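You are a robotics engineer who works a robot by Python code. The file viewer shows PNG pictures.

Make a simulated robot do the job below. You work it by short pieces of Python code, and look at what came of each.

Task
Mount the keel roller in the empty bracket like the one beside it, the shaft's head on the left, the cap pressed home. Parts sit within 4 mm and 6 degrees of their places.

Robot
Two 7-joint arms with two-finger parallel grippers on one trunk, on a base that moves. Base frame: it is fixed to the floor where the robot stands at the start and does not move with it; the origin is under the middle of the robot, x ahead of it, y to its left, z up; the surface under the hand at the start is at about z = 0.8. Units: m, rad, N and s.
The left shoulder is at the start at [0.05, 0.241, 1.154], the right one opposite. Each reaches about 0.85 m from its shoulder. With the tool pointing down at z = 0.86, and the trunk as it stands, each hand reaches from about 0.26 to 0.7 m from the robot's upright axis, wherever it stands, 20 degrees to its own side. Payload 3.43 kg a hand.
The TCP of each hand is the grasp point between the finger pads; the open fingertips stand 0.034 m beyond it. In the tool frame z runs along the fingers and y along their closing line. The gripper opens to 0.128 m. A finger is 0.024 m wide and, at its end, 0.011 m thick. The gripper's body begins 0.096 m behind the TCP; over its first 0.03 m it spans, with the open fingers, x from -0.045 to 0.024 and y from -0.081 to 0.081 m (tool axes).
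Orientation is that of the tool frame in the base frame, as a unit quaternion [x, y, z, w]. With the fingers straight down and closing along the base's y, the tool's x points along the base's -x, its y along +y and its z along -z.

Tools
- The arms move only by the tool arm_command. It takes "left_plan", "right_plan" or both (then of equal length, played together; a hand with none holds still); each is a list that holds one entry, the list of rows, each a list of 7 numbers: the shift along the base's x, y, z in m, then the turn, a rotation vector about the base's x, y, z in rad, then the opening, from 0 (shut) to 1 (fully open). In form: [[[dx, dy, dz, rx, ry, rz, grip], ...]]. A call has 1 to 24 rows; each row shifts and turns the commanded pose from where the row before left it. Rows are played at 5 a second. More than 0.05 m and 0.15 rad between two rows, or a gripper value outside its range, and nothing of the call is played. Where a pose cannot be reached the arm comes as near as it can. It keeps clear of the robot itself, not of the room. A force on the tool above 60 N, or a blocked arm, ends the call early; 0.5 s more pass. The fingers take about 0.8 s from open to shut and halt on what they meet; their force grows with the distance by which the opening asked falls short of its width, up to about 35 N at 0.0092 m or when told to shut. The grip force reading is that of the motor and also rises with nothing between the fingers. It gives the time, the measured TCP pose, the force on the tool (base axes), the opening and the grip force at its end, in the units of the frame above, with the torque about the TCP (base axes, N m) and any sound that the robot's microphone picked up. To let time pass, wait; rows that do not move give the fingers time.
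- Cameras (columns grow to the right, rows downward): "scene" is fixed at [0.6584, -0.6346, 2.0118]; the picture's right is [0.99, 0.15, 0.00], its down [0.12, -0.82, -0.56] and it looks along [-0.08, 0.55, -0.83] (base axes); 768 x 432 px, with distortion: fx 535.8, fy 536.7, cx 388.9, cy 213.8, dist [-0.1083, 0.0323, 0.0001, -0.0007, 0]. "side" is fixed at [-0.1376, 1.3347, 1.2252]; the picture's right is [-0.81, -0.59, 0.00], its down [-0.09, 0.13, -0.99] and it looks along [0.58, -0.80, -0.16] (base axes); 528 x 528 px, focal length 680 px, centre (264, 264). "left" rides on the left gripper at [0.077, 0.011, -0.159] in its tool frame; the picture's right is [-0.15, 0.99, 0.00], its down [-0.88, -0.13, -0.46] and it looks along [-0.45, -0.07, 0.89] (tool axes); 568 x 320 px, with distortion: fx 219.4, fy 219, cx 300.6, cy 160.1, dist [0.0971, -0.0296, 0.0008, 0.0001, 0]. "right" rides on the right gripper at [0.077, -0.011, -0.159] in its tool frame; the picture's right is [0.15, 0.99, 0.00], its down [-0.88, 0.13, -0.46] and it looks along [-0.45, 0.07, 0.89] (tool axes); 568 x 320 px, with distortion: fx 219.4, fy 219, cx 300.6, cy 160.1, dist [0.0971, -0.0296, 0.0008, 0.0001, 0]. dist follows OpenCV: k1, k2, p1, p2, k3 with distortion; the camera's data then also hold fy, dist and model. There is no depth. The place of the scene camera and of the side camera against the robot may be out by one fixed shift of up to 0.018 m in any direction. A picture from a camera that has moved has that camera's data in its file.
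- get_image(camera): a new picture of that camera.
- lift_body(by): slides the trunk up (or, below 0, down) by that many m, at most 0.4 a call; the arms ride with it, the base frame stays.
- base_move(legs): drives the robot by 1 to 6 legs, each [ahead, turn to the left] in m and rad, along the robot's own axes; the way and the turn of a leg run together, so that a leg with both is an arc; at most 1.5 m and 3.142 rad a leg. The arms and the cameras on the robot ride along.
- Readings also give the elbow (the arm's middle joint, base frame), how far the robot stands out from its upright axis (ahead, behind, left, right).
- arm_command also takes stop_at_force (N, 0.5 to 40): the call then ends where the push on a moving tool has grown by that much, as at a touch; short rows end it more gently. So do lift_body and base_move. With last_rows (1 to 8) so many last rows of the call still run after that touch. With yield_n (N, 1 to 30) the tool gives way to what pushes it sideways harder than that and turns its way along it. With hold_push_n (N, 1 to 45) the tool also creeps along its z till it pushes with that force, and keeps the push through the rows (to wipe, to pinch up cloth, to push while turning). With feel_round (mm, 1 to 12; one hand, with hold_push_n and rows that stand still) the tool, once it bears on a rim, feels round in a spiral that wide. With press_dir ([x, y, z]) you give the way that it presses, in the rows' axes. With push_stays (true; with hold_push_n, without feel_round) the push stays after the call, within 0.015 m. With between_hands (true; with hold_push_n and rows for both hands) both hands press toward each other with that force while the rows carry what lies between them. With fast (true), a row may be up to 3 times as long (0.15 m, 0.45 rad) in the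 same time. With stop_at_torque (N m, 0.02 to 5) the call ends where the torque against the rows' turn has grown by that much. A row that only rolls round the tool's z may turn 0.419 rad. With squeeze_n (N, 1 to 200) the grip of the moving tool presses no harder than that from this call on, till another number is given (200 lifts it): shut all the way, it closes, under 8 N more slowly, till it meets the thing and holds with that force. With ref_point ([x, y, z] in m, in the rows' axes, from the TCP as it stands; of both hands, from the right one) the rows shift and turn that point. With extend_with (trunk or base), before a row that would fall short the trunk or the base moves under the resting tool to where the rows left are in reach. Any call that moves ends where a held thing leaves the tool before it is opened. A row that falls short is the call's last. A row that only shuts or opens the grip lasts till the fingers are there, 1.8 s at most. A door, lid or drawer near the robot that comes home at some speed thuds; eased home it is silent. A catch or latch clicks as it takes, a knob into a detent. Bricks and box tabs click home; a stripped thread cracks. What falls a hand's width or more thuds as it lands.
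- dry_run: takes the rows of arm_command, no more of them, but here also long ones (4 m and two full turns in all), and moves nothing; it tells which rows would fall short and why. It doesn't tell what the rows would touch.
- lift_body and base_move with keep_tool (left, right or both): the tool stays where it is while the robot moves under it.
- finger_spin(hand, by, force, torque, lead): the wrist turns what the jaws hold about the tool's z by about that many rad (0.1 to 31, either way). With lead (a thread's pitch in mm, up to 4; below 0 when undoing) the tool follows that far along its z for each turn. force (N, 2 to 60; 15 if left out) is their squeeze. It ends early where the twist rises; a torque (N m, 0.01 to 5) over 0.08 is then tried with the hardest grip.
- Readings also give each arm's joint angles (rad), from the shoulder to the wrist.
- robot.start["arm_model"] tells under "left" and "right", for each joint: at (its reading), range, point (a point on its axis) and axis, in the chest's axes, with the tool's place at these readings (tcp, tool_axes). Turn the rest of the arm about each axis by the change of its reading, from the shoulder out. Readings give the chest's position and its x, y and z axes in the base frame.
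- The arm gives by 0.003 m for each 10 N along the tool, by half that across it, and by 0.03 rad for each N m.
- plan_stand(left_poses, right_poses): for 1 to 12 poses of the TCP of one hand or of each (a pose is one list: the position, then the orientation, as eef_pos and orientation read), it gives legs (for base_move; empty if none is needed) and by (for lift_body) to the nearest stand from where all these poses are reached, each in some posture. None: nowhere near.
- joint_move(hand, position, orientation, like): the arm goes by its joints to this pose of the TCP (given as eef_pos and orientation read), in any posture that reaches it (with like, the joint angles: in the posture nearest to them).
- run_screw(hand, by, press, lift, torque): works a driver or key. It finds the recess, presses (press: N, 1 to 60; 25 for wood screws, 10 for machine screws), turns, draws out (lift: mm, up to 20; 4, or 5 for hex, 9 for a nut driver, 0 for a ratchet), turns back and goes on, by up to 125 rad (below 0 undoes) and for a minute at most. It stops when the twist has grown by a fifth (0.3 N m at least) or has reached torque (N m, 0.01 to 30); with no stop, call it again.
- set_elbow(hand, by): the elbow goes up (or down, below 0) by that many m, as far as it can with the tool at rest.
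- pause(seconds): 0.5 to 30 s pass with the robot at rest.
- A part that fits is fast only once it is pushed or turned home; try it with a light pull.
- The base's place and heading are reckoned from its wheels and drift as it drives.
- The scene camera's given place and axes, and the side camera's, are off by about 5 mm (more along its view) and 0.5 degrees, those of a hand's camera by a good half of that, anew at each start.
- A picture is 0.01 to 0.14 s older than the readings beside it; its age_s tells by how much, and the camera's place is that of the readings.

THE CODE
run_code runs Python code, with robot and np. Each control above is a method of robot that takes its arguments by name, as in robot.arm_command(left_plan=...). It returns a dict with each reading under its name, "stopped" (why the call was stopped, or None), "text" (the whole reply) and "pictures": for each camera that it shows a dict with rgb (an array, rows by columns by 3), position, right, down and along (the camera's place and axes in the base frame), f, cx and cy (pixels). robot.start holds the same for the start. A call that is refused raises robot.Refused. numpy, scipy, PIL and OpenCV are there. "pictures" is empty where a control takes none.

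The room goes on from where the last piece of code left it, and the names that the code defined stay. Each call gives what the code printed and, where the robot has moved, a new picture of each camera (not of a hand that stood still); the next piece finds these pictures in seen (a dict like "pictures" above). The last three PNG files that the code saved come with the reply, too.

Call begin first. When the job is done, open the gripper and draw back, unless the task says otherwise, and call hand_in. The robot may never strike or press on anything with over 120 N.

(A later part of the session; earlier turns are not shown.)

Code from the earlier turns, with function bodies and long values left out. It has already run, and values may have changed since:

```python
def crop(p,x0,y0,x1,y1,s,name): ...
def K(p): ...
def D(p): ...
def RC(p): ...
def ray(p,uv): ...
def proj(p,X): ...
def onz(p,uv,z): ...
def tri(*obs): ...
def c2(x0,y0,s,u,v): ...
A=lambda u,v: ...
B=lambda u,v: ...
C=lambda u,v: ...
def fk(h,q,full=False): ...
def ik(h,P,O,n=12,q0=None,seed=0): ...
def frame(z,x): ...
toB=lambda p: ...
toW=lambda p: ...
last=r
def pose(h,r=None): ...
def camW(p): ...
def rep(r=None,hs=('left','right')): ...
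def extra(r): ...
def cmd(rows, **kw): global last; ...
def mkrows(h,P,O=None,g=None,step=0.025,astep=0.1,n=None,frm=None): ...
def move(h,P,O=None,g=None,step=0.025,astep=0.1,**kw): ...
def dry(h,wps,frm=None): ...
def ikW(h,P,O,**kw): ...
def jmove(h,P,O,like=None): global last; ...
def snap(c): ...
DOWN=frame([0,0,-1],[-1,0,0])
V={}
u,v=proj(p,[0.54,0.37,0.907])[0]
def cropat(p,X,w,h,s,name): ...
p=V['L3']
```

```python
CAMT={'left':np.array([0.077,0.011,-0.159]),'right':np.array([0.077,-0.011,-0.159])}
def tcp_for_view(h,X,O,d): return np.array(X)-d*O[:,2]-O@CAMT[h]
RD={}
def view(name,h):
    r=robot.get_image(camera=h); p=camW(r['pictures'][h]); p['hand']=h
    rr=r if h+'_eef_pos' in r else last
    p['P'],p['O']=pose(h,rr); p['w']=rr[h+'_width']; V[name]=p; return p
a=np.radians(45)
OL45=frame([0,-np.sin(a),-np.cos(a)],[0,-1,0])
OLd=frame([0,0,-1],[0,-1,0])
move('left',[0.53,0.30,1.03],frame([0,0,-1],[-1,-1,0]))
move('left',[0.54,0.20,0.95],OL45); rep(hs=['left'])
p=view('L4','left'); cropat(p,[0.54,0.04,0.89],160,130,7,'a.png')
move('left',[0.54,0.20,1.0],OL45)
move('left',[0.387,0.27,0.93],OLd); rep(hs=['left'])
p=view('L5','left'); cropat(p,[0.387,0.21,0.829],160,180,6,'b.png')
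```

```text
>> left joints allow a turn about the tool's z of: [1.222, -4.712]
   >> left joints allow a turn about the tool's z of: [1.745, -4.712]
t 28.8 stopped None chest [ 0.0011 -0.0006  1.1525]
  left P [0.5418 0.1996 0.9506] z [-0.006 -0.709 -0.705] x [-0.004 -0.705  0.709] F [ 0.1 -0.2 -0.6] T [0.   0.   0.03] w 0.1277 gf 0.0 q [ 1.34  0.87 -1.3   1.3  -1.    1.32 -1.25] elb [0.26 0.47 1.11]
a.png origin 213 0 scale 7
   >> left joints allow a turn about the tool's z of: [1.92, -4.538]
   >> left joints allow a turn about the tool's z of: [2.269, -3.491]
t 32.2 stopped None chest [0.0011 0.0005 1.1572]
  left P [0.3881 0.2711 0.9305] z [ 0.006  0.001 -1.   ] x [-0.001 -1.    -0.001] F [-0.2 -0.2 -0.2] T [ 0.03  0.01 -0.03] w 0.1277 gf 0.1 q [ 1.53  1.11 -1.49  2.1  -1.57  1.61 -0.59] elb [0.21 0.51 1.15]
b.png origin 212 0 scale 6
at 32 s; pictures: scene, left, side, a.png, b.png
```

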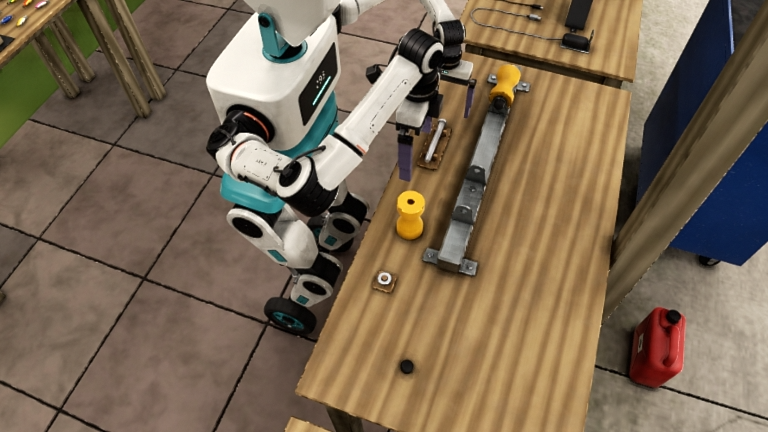

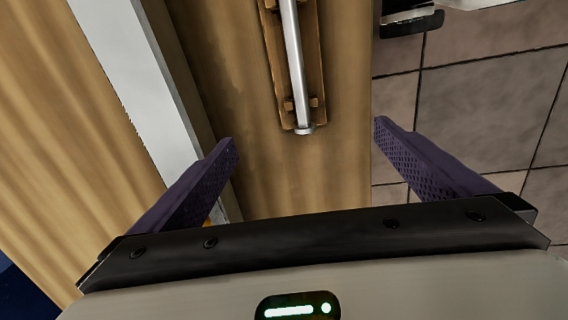

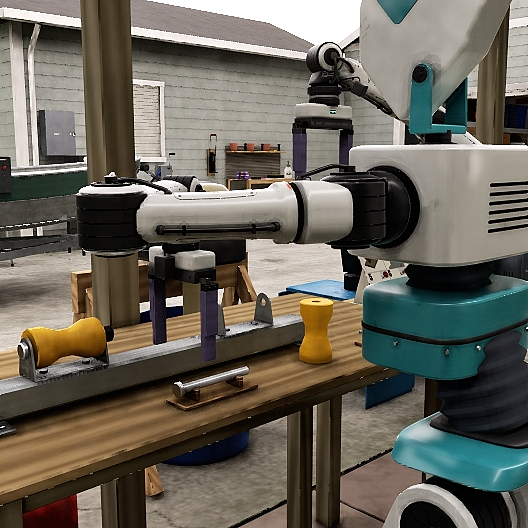

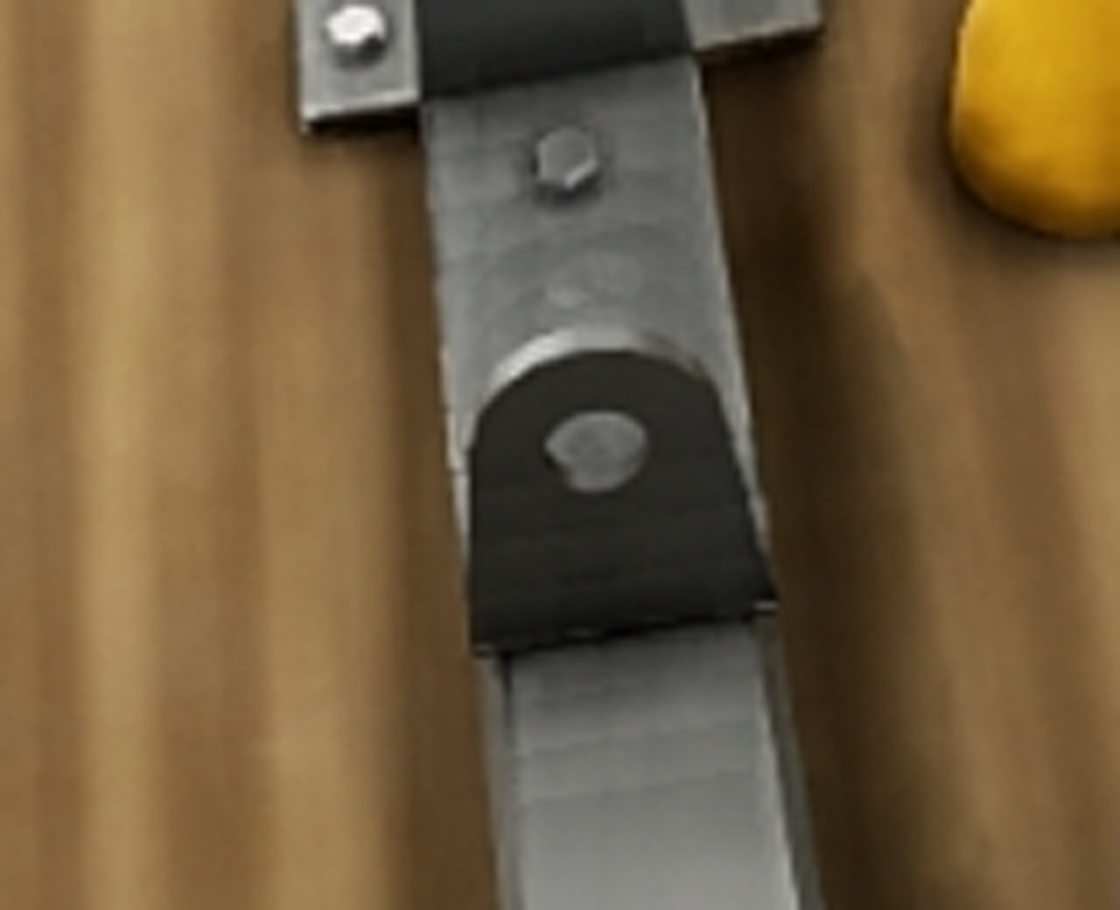

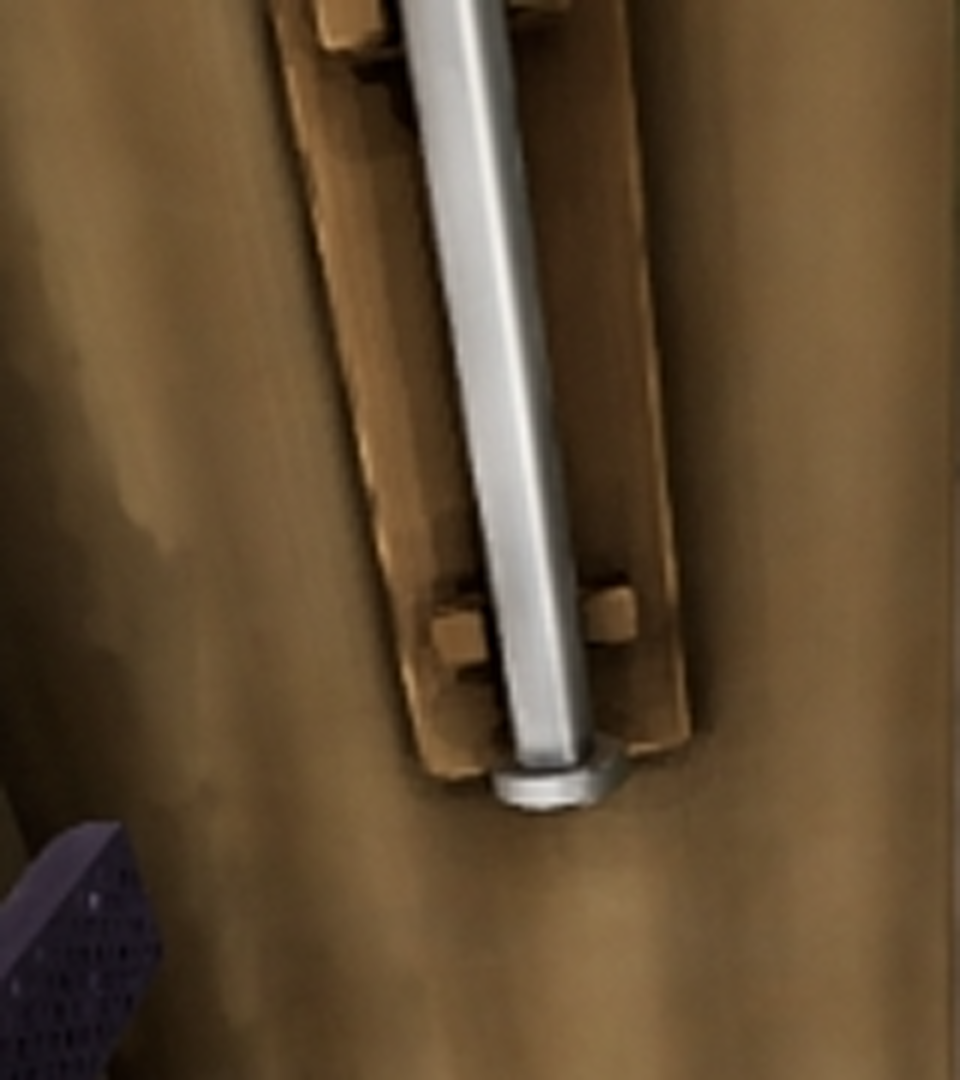

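```python
move('left',[0.42,0.20,0.95],frame([0,0,-1],[-1,-0.0001,0])); rep(hs=['left'])
p=view('L6','left'); cropat(p,[0.387,0.21,0.829],200,100,6,'a.png')
move('right',[0.44,-0.27,1.05],DOWN); move('right',[0.44,-0.26,0.88],DOWN); rep(hs=['right'])
p=view('R1','right'); cropat(p,[0.398,-0.26,0.82],90,90,9,'b.png')
move('right',[0.44,-0.26,0.92],DOWN)
move('right',[0.52,-0.44,0.92],DOWN);move('right',[0.52,-0.44,0.88],DOWN); rep(hs=['right'])
p=view('R2','right'); cropat(p,[0.521,-0.45,0.81],90,90,9,'c.png')
```

```text
>> left joints allow a turn about the tool's z of: [0.873, -4.887]
t 35.8 stopped None chest [0.0012 0.0005 1.1572]
  left P [0.4175 0.2017 0.947 ] z [-0.     0.002 -1.   ] x [-1.     0.002  0.   ] F [ 0.2 -0.3 -0.2] T [-0.04  0.02 -0.02] w 0.1277 gf 0.2 q [ 1.55  0.85 -1.46  1.97 -1.54  1.67 -2.02] elb [0.27 0.47 1.15]
a.png origin 203 40 scale 6
   >> right joints allow a turn about the tool's z of: [5.411, -0.698]
   >> right joints allow a turn about the tool's z of: [5.236, -0.698]
t 39.7 stopped None chest [0.0026 0.0002 1.1574]
  right P [ 0.4383 -0.2621  0.8782] z [ 0.    -0.002 -1.   ] x [-1.    -0.002 -0.   ] F [1.  0.6 0. ] T [0.01 0.   0.01] w 0.128 gf 0.2 q [ 1.66  0.96 -1.83  1.89 -1.58  1.38 -2.22] elb [ 0.24 -0.48  1.17]
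b.png origin 261 47 scale 9
   >> right joints allow a turn about the tool's z of: [5.236, -0.698]
   >> right joints allow a turn about the tool's z of: [5.934, 0.0]
   >> right joints allow a turn about the tool's z of: [5.76, 0.0]
t 43.4 stopped None chest [ 0.0016 -0.0006  1.1602]
  right P [ 0.5187 -0.4426  0.8794] z [ 0.006 -0.003 -1.   ] x [-1.     0.002 -0.006] F [-0.5 -0.7 -0.7] T [-0.01 -0.02  0.  ] w 0.128 gf 0.1 q [ 1.57  1.04 -1.72  1.3  -1.53  1.42 -2.88] elb [ 0.22 -0.5   1.16]
c.png origin 249 81 scale 9
at 43 s; pictures: scene, right, left, side, a.png, b.png, c.png
```

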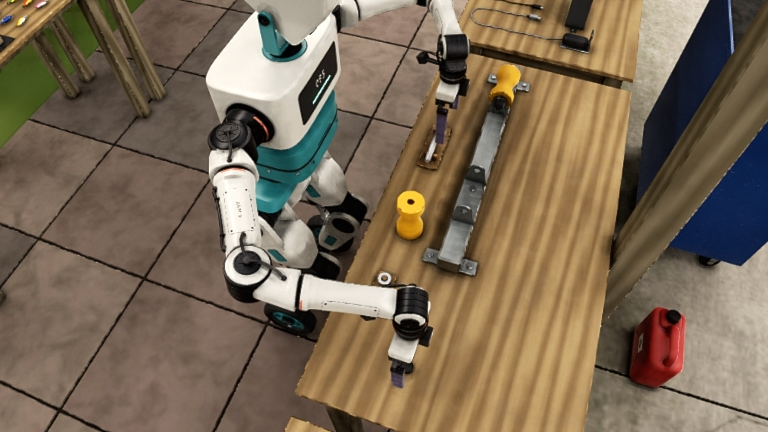

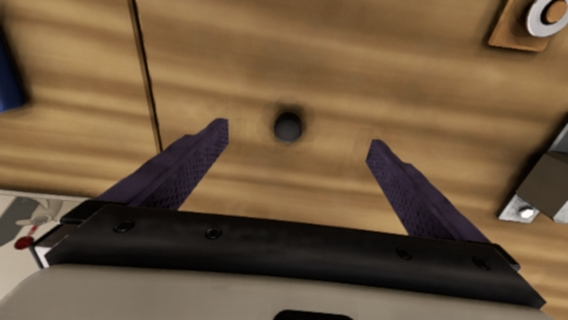

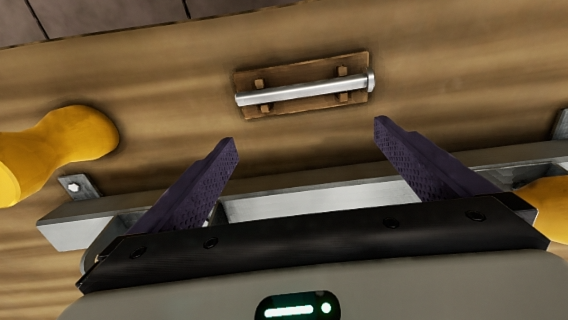

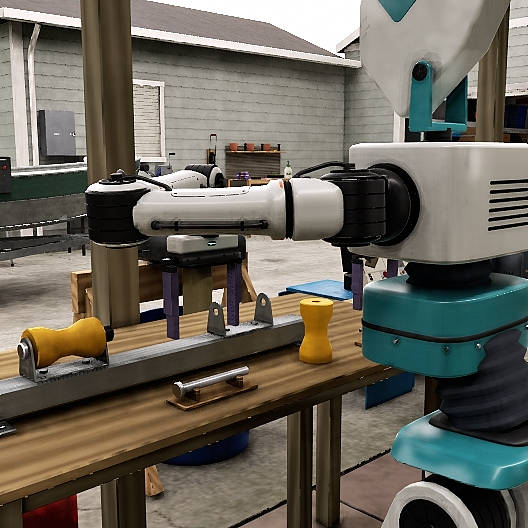

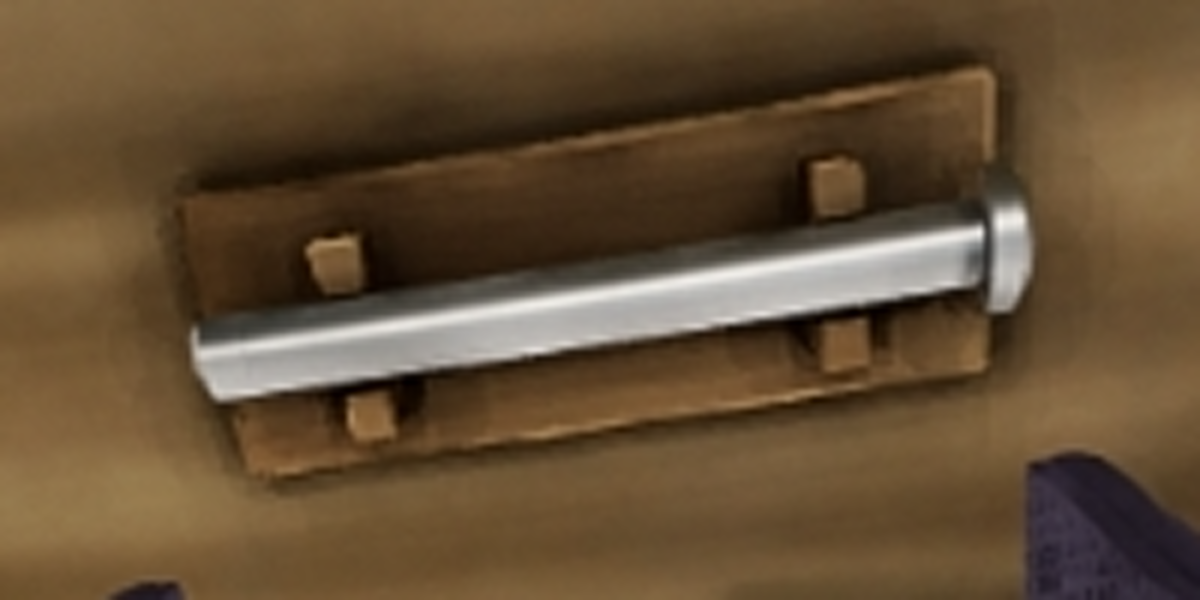

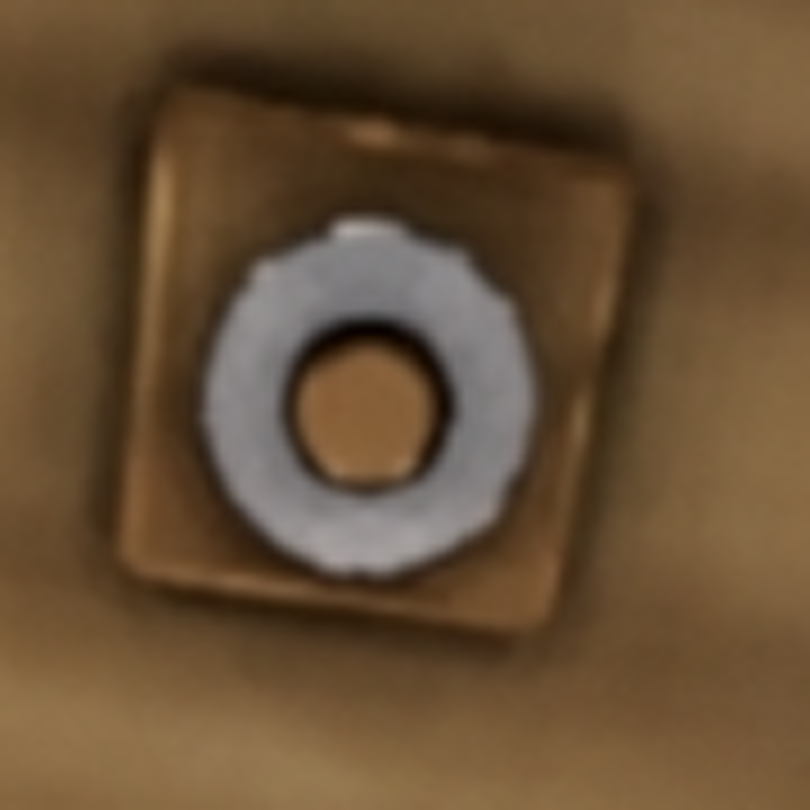

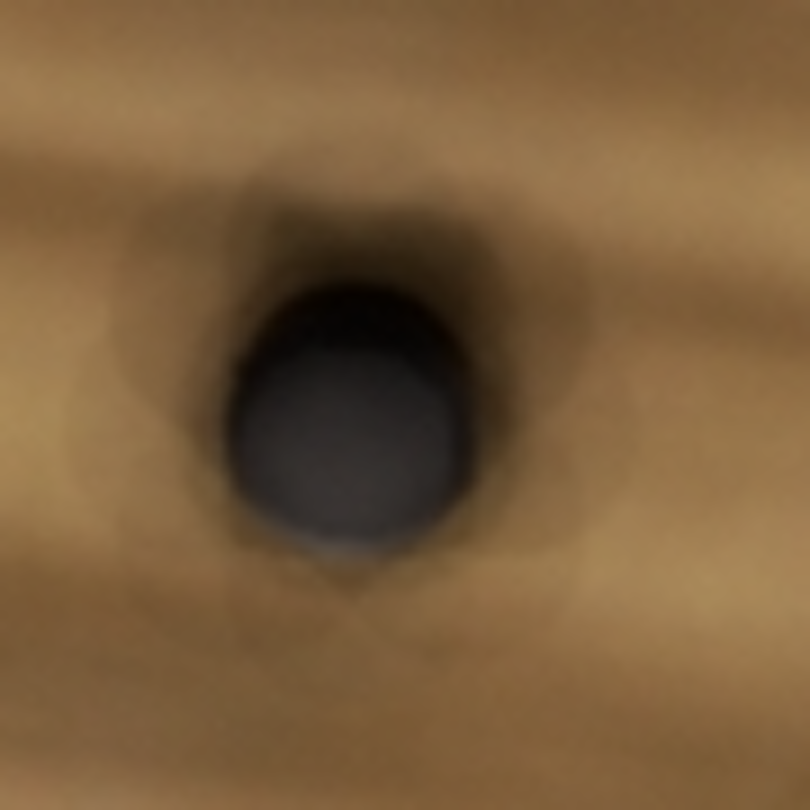

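```python
ORd=frame([0,0,-1],[0,1,0]); OR45=frame([0,np.sin(a),-np.cos(a)],[0,1,0])
move('right',[0.50,-0.42,0.92],DOWN)
move('right',[0.40,-0.31,0.90],ORd); rep(hs=['right'])
p=view('R3','right'); cropat(p,[0.398,-0.26,0.82],90,90,9,'a.png')
move('right',[0.37,-0.27,0.90],frame([0,0,-1],[1,0.05,0])); rep(hs=['right'])
p=view('R4','right'); cropat(p,[0.398,-0.26,0.82],90,90,9,'b.png')
move('right',[0.42,-0.27,0.98],ORd)
move('right',[0.54,-0.17,0.955],OR45); rep(hs=['right'])
p=view('R5','right'); cropat(p,[0.54,-0.03,0.89],160,130,7,'c.png')
```

```text
>> right joints allow a turn about the tool's z of: [5.76, -0.175]
   >> right joints allow a turn about the tool's z of: [3.665, -2.269]
t 48.0 stopped None chest [ 0.0018 -0.0001  1.1547]
  right P [ 0.3975 -0.307   0.9001] z [-0.005 -0.003 -1.   ] x [-0.002  1.    -0.003] F [-0.  -0.9 -0.7] T [ 0.01 -0.03  0.  ] w 0.128 gf 0.1 q [ 1.61  1.18 -1.68  2.04 -1.59  1.51 -0.71] elb [ 0.19 -0.52  1.16]
a.png origin 262 35 scale 9
   >> right joints allow a turn about the tool's z of: [1.92, -3.84]
t 51.6 stopped None chest [0.0016 0.     1.16  ]
  right P [ 0.3701 -0.2716  0.8987] z [ 0.    -0.002 -1.   ] x [0.999 0.048 0.   ] F [-0.1 -0.1 -0.4] T [-0.01  0.03  0.03] w 0.128 gf 0.1 q [ 1.57  1.15 -1.67  2.17 -1.63  1.49  0.98] elb [ 0.2  -0.52  1.16]
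b.png origin 250 53 scale 9
   >> right joints allow a turn about the tool's z of: [3.665, -2.269]
   >> right joints allow a turn about the tool's z of: [4.712, -1.92]
t 57.7 stopped None chest [ 0.0008 -0.      1.1585]
  right P [ 0.5367 -0.168   0.9553] z [-0.001  0.706 -0.708] x [0.002 0.708 0.706] F [ 0.5  1.1 -0.4] T [ 0.03 -0.03  0.  ] w 0.128 gf 0.2 q [ 1.32  0.86 -1.3   1.38 -1.04  1.26 -1.17] elb [ 0.26 -0.46  1.11]
c.png origin 229 5 scale 7
at 58 s; pictures: scene, right, side, a.png, b.png, c.png
```

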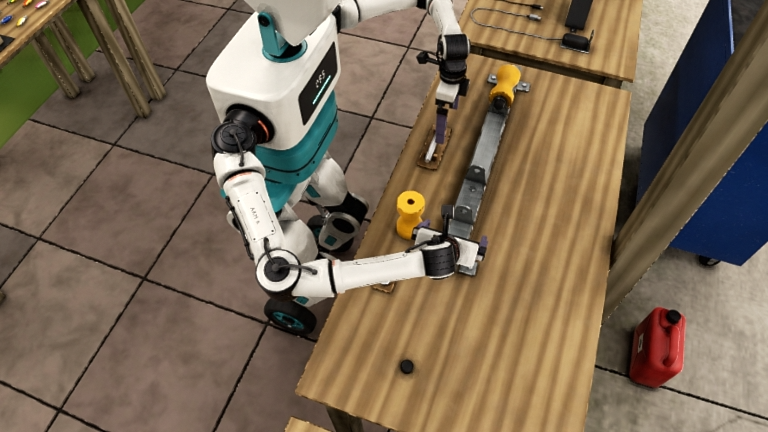

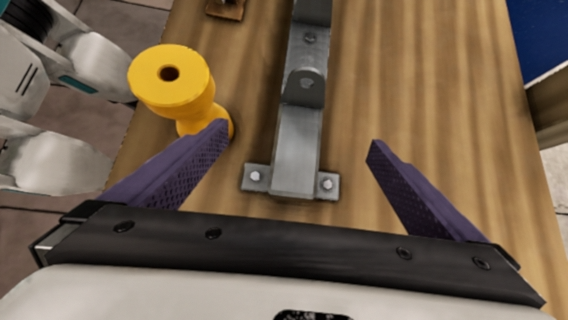

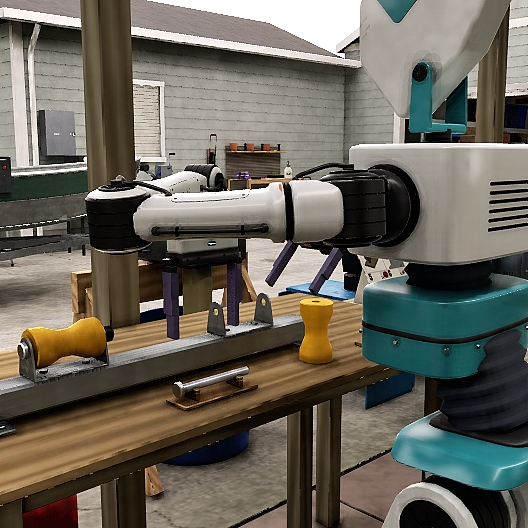

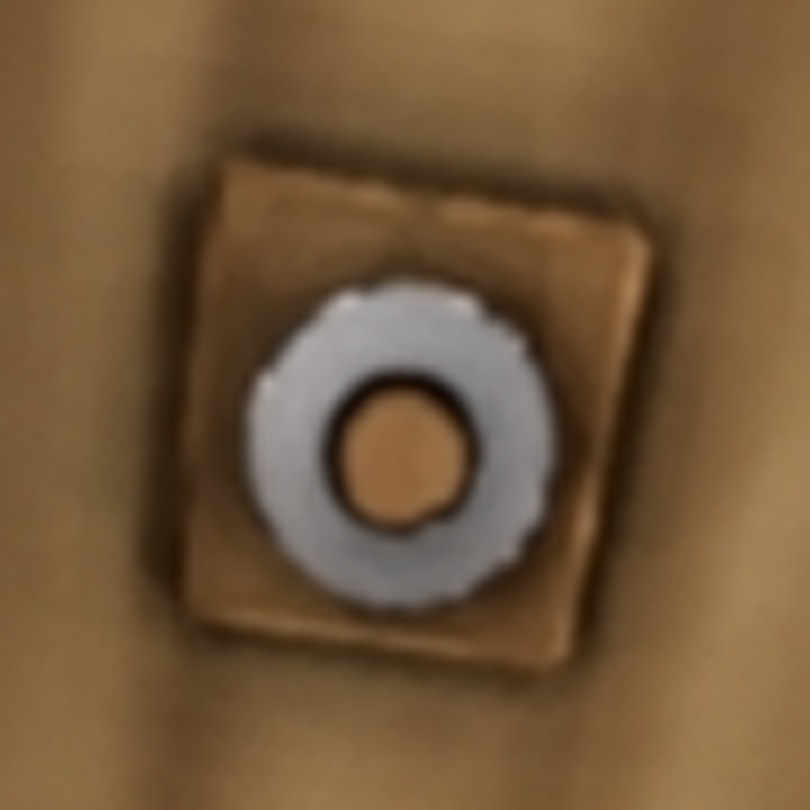

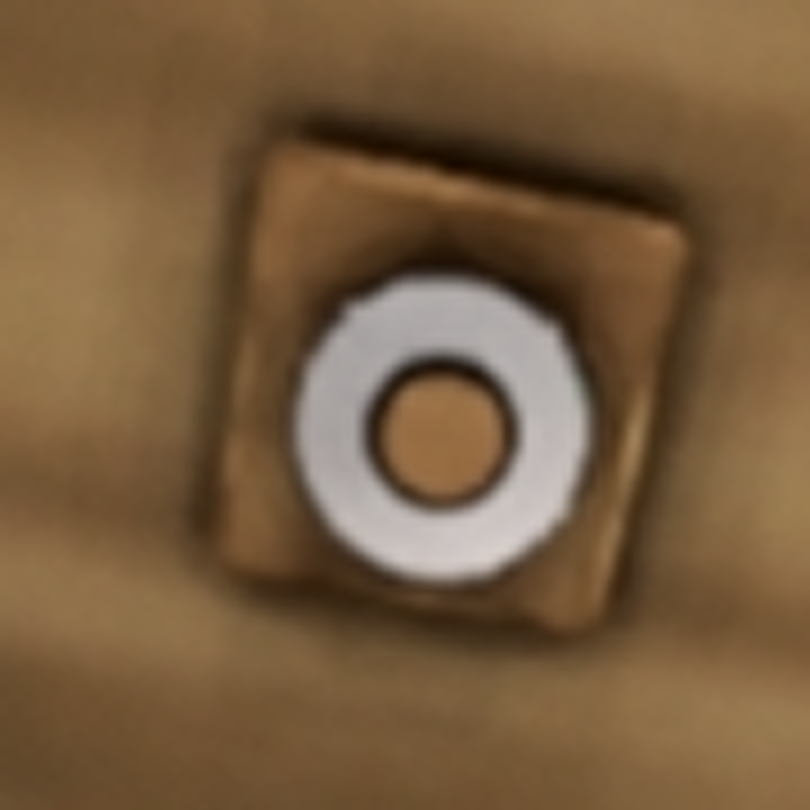

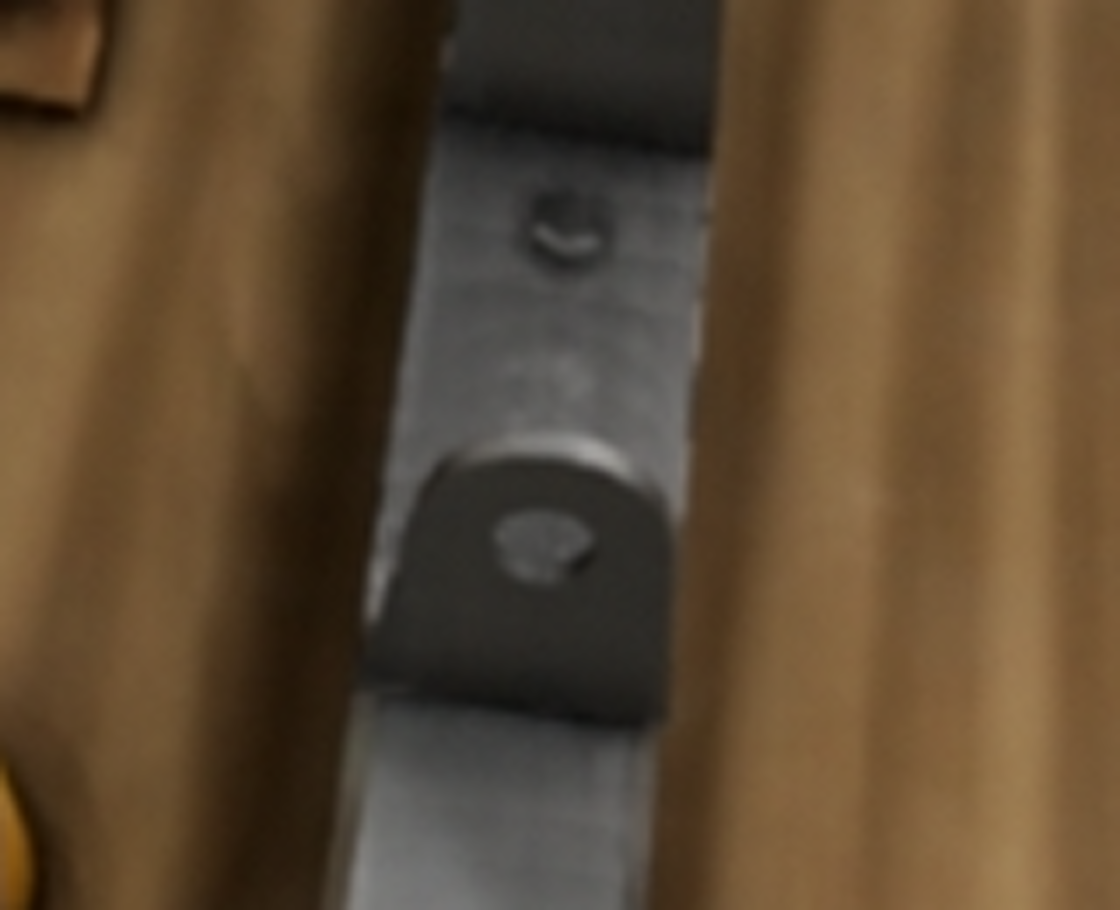

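```python
move('left',[0.40,0.32,1.0],OLd)
b=np.radians(70); OR70=frame([0,np.sin(b),-np.cos(b)],[0,1,0])
move('right',[0.54,-0.15,0.935],OR70); rep(hs=['right'])
p=view('R6','right'); cropat(p,[0.54,-0.03,0.89],160,130,7,'a.png')
move('right',[0.54,-0.12,0.99],OR45)
move('right',[0.54,-0.03,0.985],ORd); rep(hs=['right'])
p=view('R7','right'); cropat(p,[0.54,0.0,0.89],160,160,7,'b.png')
move('right',[0.56,-0.0,0.985],DOWN); rep(hs=['right'])
p=view('R8','right'); cropat(p,[0.52,-0.03,0.89],300,170,4,'c.png')
```

```text
>> left joints allow a turn about the tool's z of: [2.269, -3.665]
   >> right joints allow a turn about the tool's z of: [5.061, -1.571]
t 62.8 stopped None chest [0.0006 0.0001 1.1522]
  right P [ 0.5431 -0.1503  0.9348] z [ 0.     0.938 -0.346] x [0.003 0.346 0.938] F [-0.6 -0.6  0.2] T [-0.01  0.04 -0.03] w 0.128 gf 0.1 q [ 1.05  0.81 -1.13  1.21 -0.7   1.23 -1.52] elb [ 0.25 -0.45  1.05]
a.png origin 218 49 scale 7
   >> right joints allow a turn about the tool's z of: [4.538, -1.92]
   >> right joints allow a turn about the tool's z of: [3.665, -2.269]
t 66.3 stopped None chest [ 0.0014 -0.0004  1.1592]
  right P [ 0.5358 -0.0302  0.9884] z [-0.003 -0.    -1.   ] x [-0.007  1.    -0.   ] F [0.3 0.2 0.5] T [-0.03 -0.05 -0.01] w 0.128 gf 0.1 q [ 1.73  0.16 -1.62  1.15 -1.41  1.62 -0.59] elb [ 0.35 -0.27  1.21]
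b.png origin 226 15 scale 7
   >> right joints allow a turn about the tool's z of: [5.236, -0.698]
t 69.8 stopped None chest [ 0.0015 -0.0001  1.1592]
  right P [0.5617 0.0014 0.9823] z [-0.006 -0.003 -1.   ] x [-1.    -0.002  0.006] F [-0.6 -0.2  0.7] T [-0.04  0.03  0.02] w 0.128 gf 0.0 q [ 1.69 -0.   -1.58  0.88 -1.47  1.64 -2.25] elb [ 0.36 -0.22  1.2 ]
c.png origin 126 0 scale 4
at 70 s; pictures: scene, right, left, side, a.png, b.png, c.png
```

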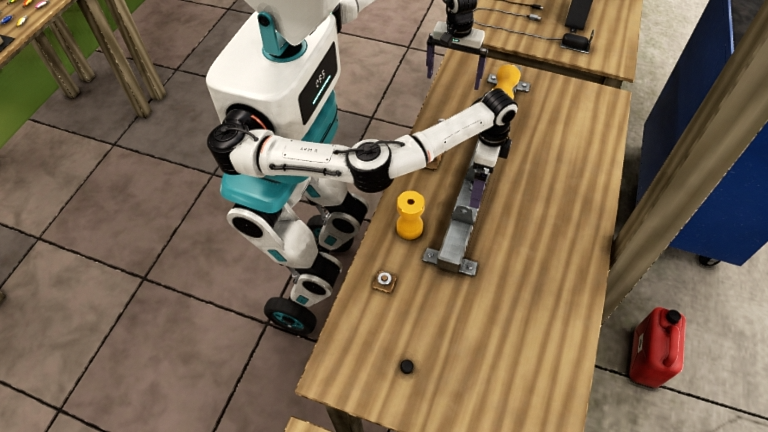

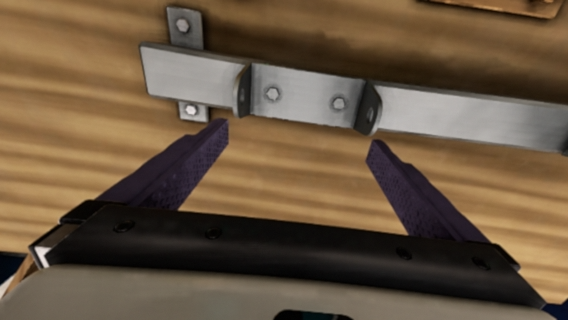

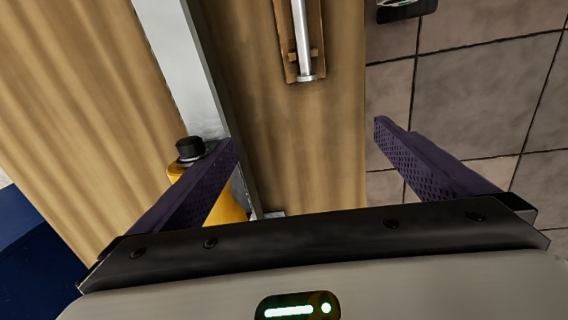

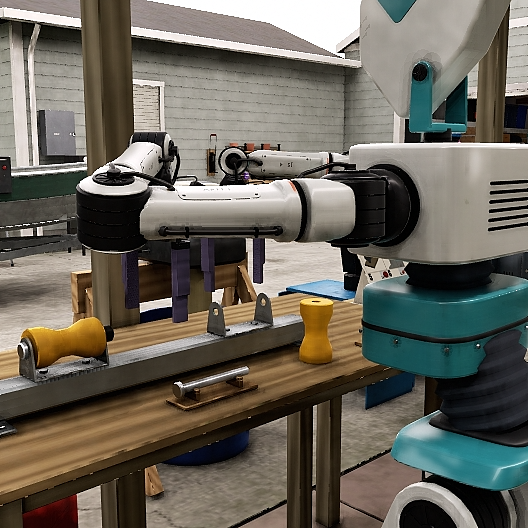

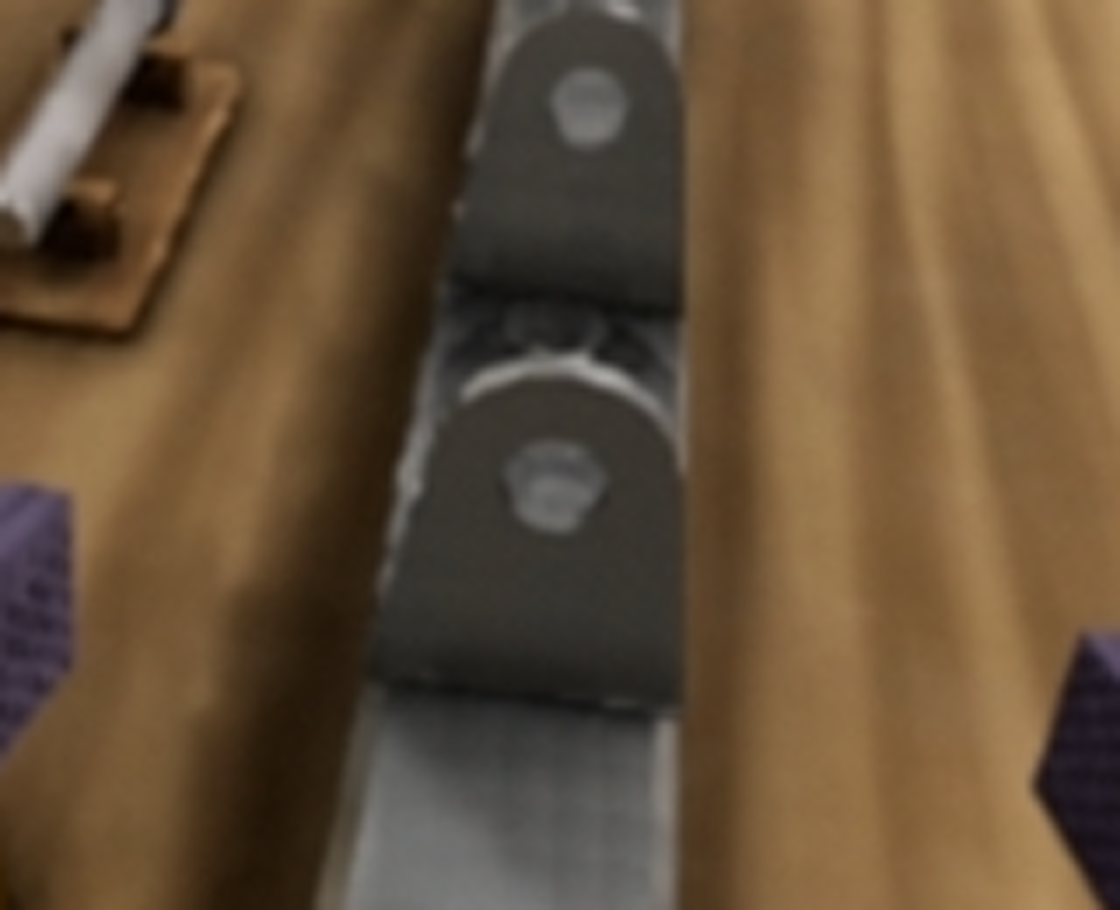

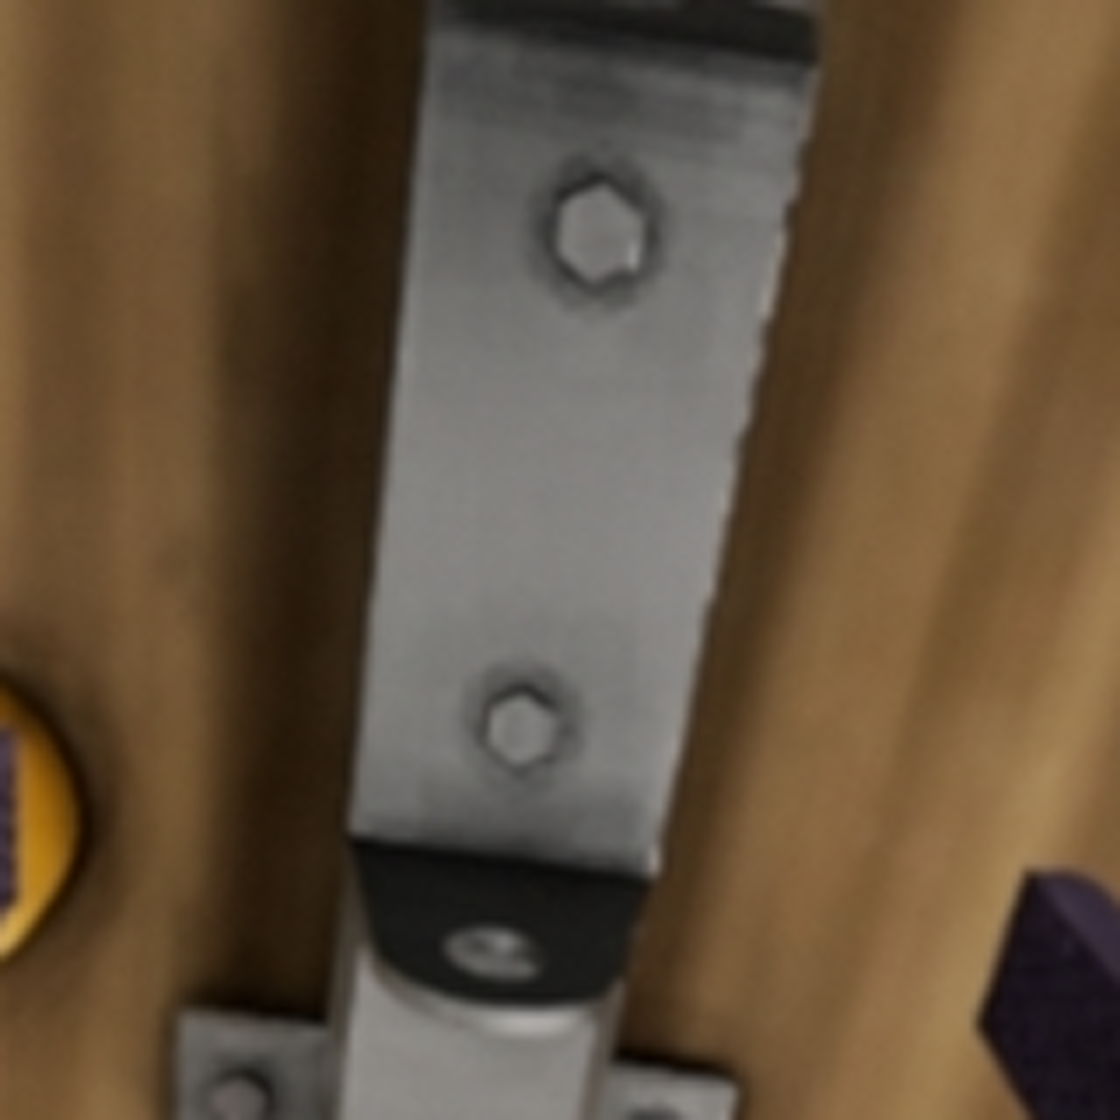

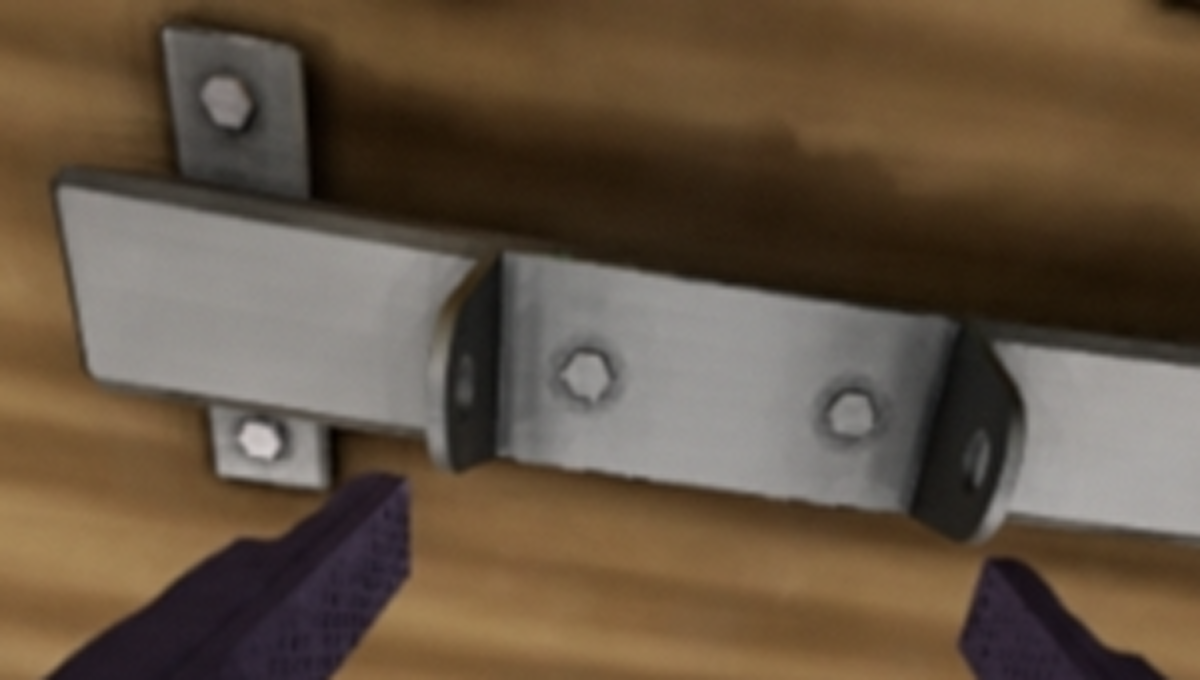

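```python
move('right',[0.44,-0.16,1.0],ORd); 
p=view('R9','right')
move('right',[0.40,-0.30,1.0],ORd); 
move('left',[0.54,0.06,0.985],OLd); rep(hs=['left'])
p=view('L7','left'); cropat(p,[0.54,0.0,0.89],160,160,7,'a.png')
move('left',[0.55,0.02,0.985],DOWN); rep(hs=['left'])
p=view('L8','left'); cropat(p,[0.52,-0.03,0.89],300,170,4,'b.png')
OL70=frame([0,-np.sin(b),-np.cos(b)],[0,-1,0])
move('left',[0.54,0.10,1.0],OLd)
move('left',[0.54,0.16,0.975],OL70); rep(hs=['left'])
p=view('L9','left'); cropat(p,[0.54,0.04,0.89],160,130,7,'c.png')
```

```text
>> right joints allow a turn about the tool's z of: [3.491, -2.618]
   >> right joints allow a turn about the tool's z of: [3.665, -2.269]
   >> left joints allow a turn about the tool's z of: [2.269, -3.665]
t 78.0 stopped None chest [ 0.0009 -0.0004  1.1588]
  left P [0.5413 0.0567 0.9841] z [-0.002  0.001 -1.   ] x [-0.006 -1.    -0.001] F [ 0.7 -0.1 -0.1] T [ 0.02  0.   -0.02] w 0.1277 gf 0.0 q [ 1.59  0.21 -1.38  1.18 -1.63  1.76 -0.61] elb [0.36 0.29 1.17]
a.png origin 214 0 scale 7
   >> left joints allow a turn about the tool's z of: [0.698, -5.236]
t 81.7 stopped None chest [ 0.0009 -0.0006  1.1588]
  left P [0.5475 0.0206 0.987 ] z [-0.004 -0.    -1.   ] x [-1.     0.002  0.004] F [ 0.3 -0.3 -0.3] T [ 0.   -0.01  0.  ] w 0.1277 gf 0.1 q [ 1.61  0.09 -1.41  1.04 -1.61  1.74 -2.19] elb [0.36 0.25 1.17]
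b.png origin 103 19 scale 4
   >> left joints allow a turn about the tool's z of: [2.269, -3.665]
   >> left joints allow a turn about the tool's z of: [1.745, -5.061]
t 88.3 stopped None chest [ 0.0009 -0.0006  1.1588]
  left P [0.5395 0.1585 0.9746] z [-0.001 -0.939 -0.343] x [-0.004 -0.343  0.939] F [0.1 0.2 0.2] T [ 0.01  0.   -0.01] w 0.1277 gf 0.1 q [ 0.95  0.77 -0.84  1.24 -0.88  1.34 -1.38] elb [0.25 0.44 1.04]
c.png origin 223 73 scale 7
at 88 s; pictures: scene, right, left, side, a.png, b.png, c.png
```

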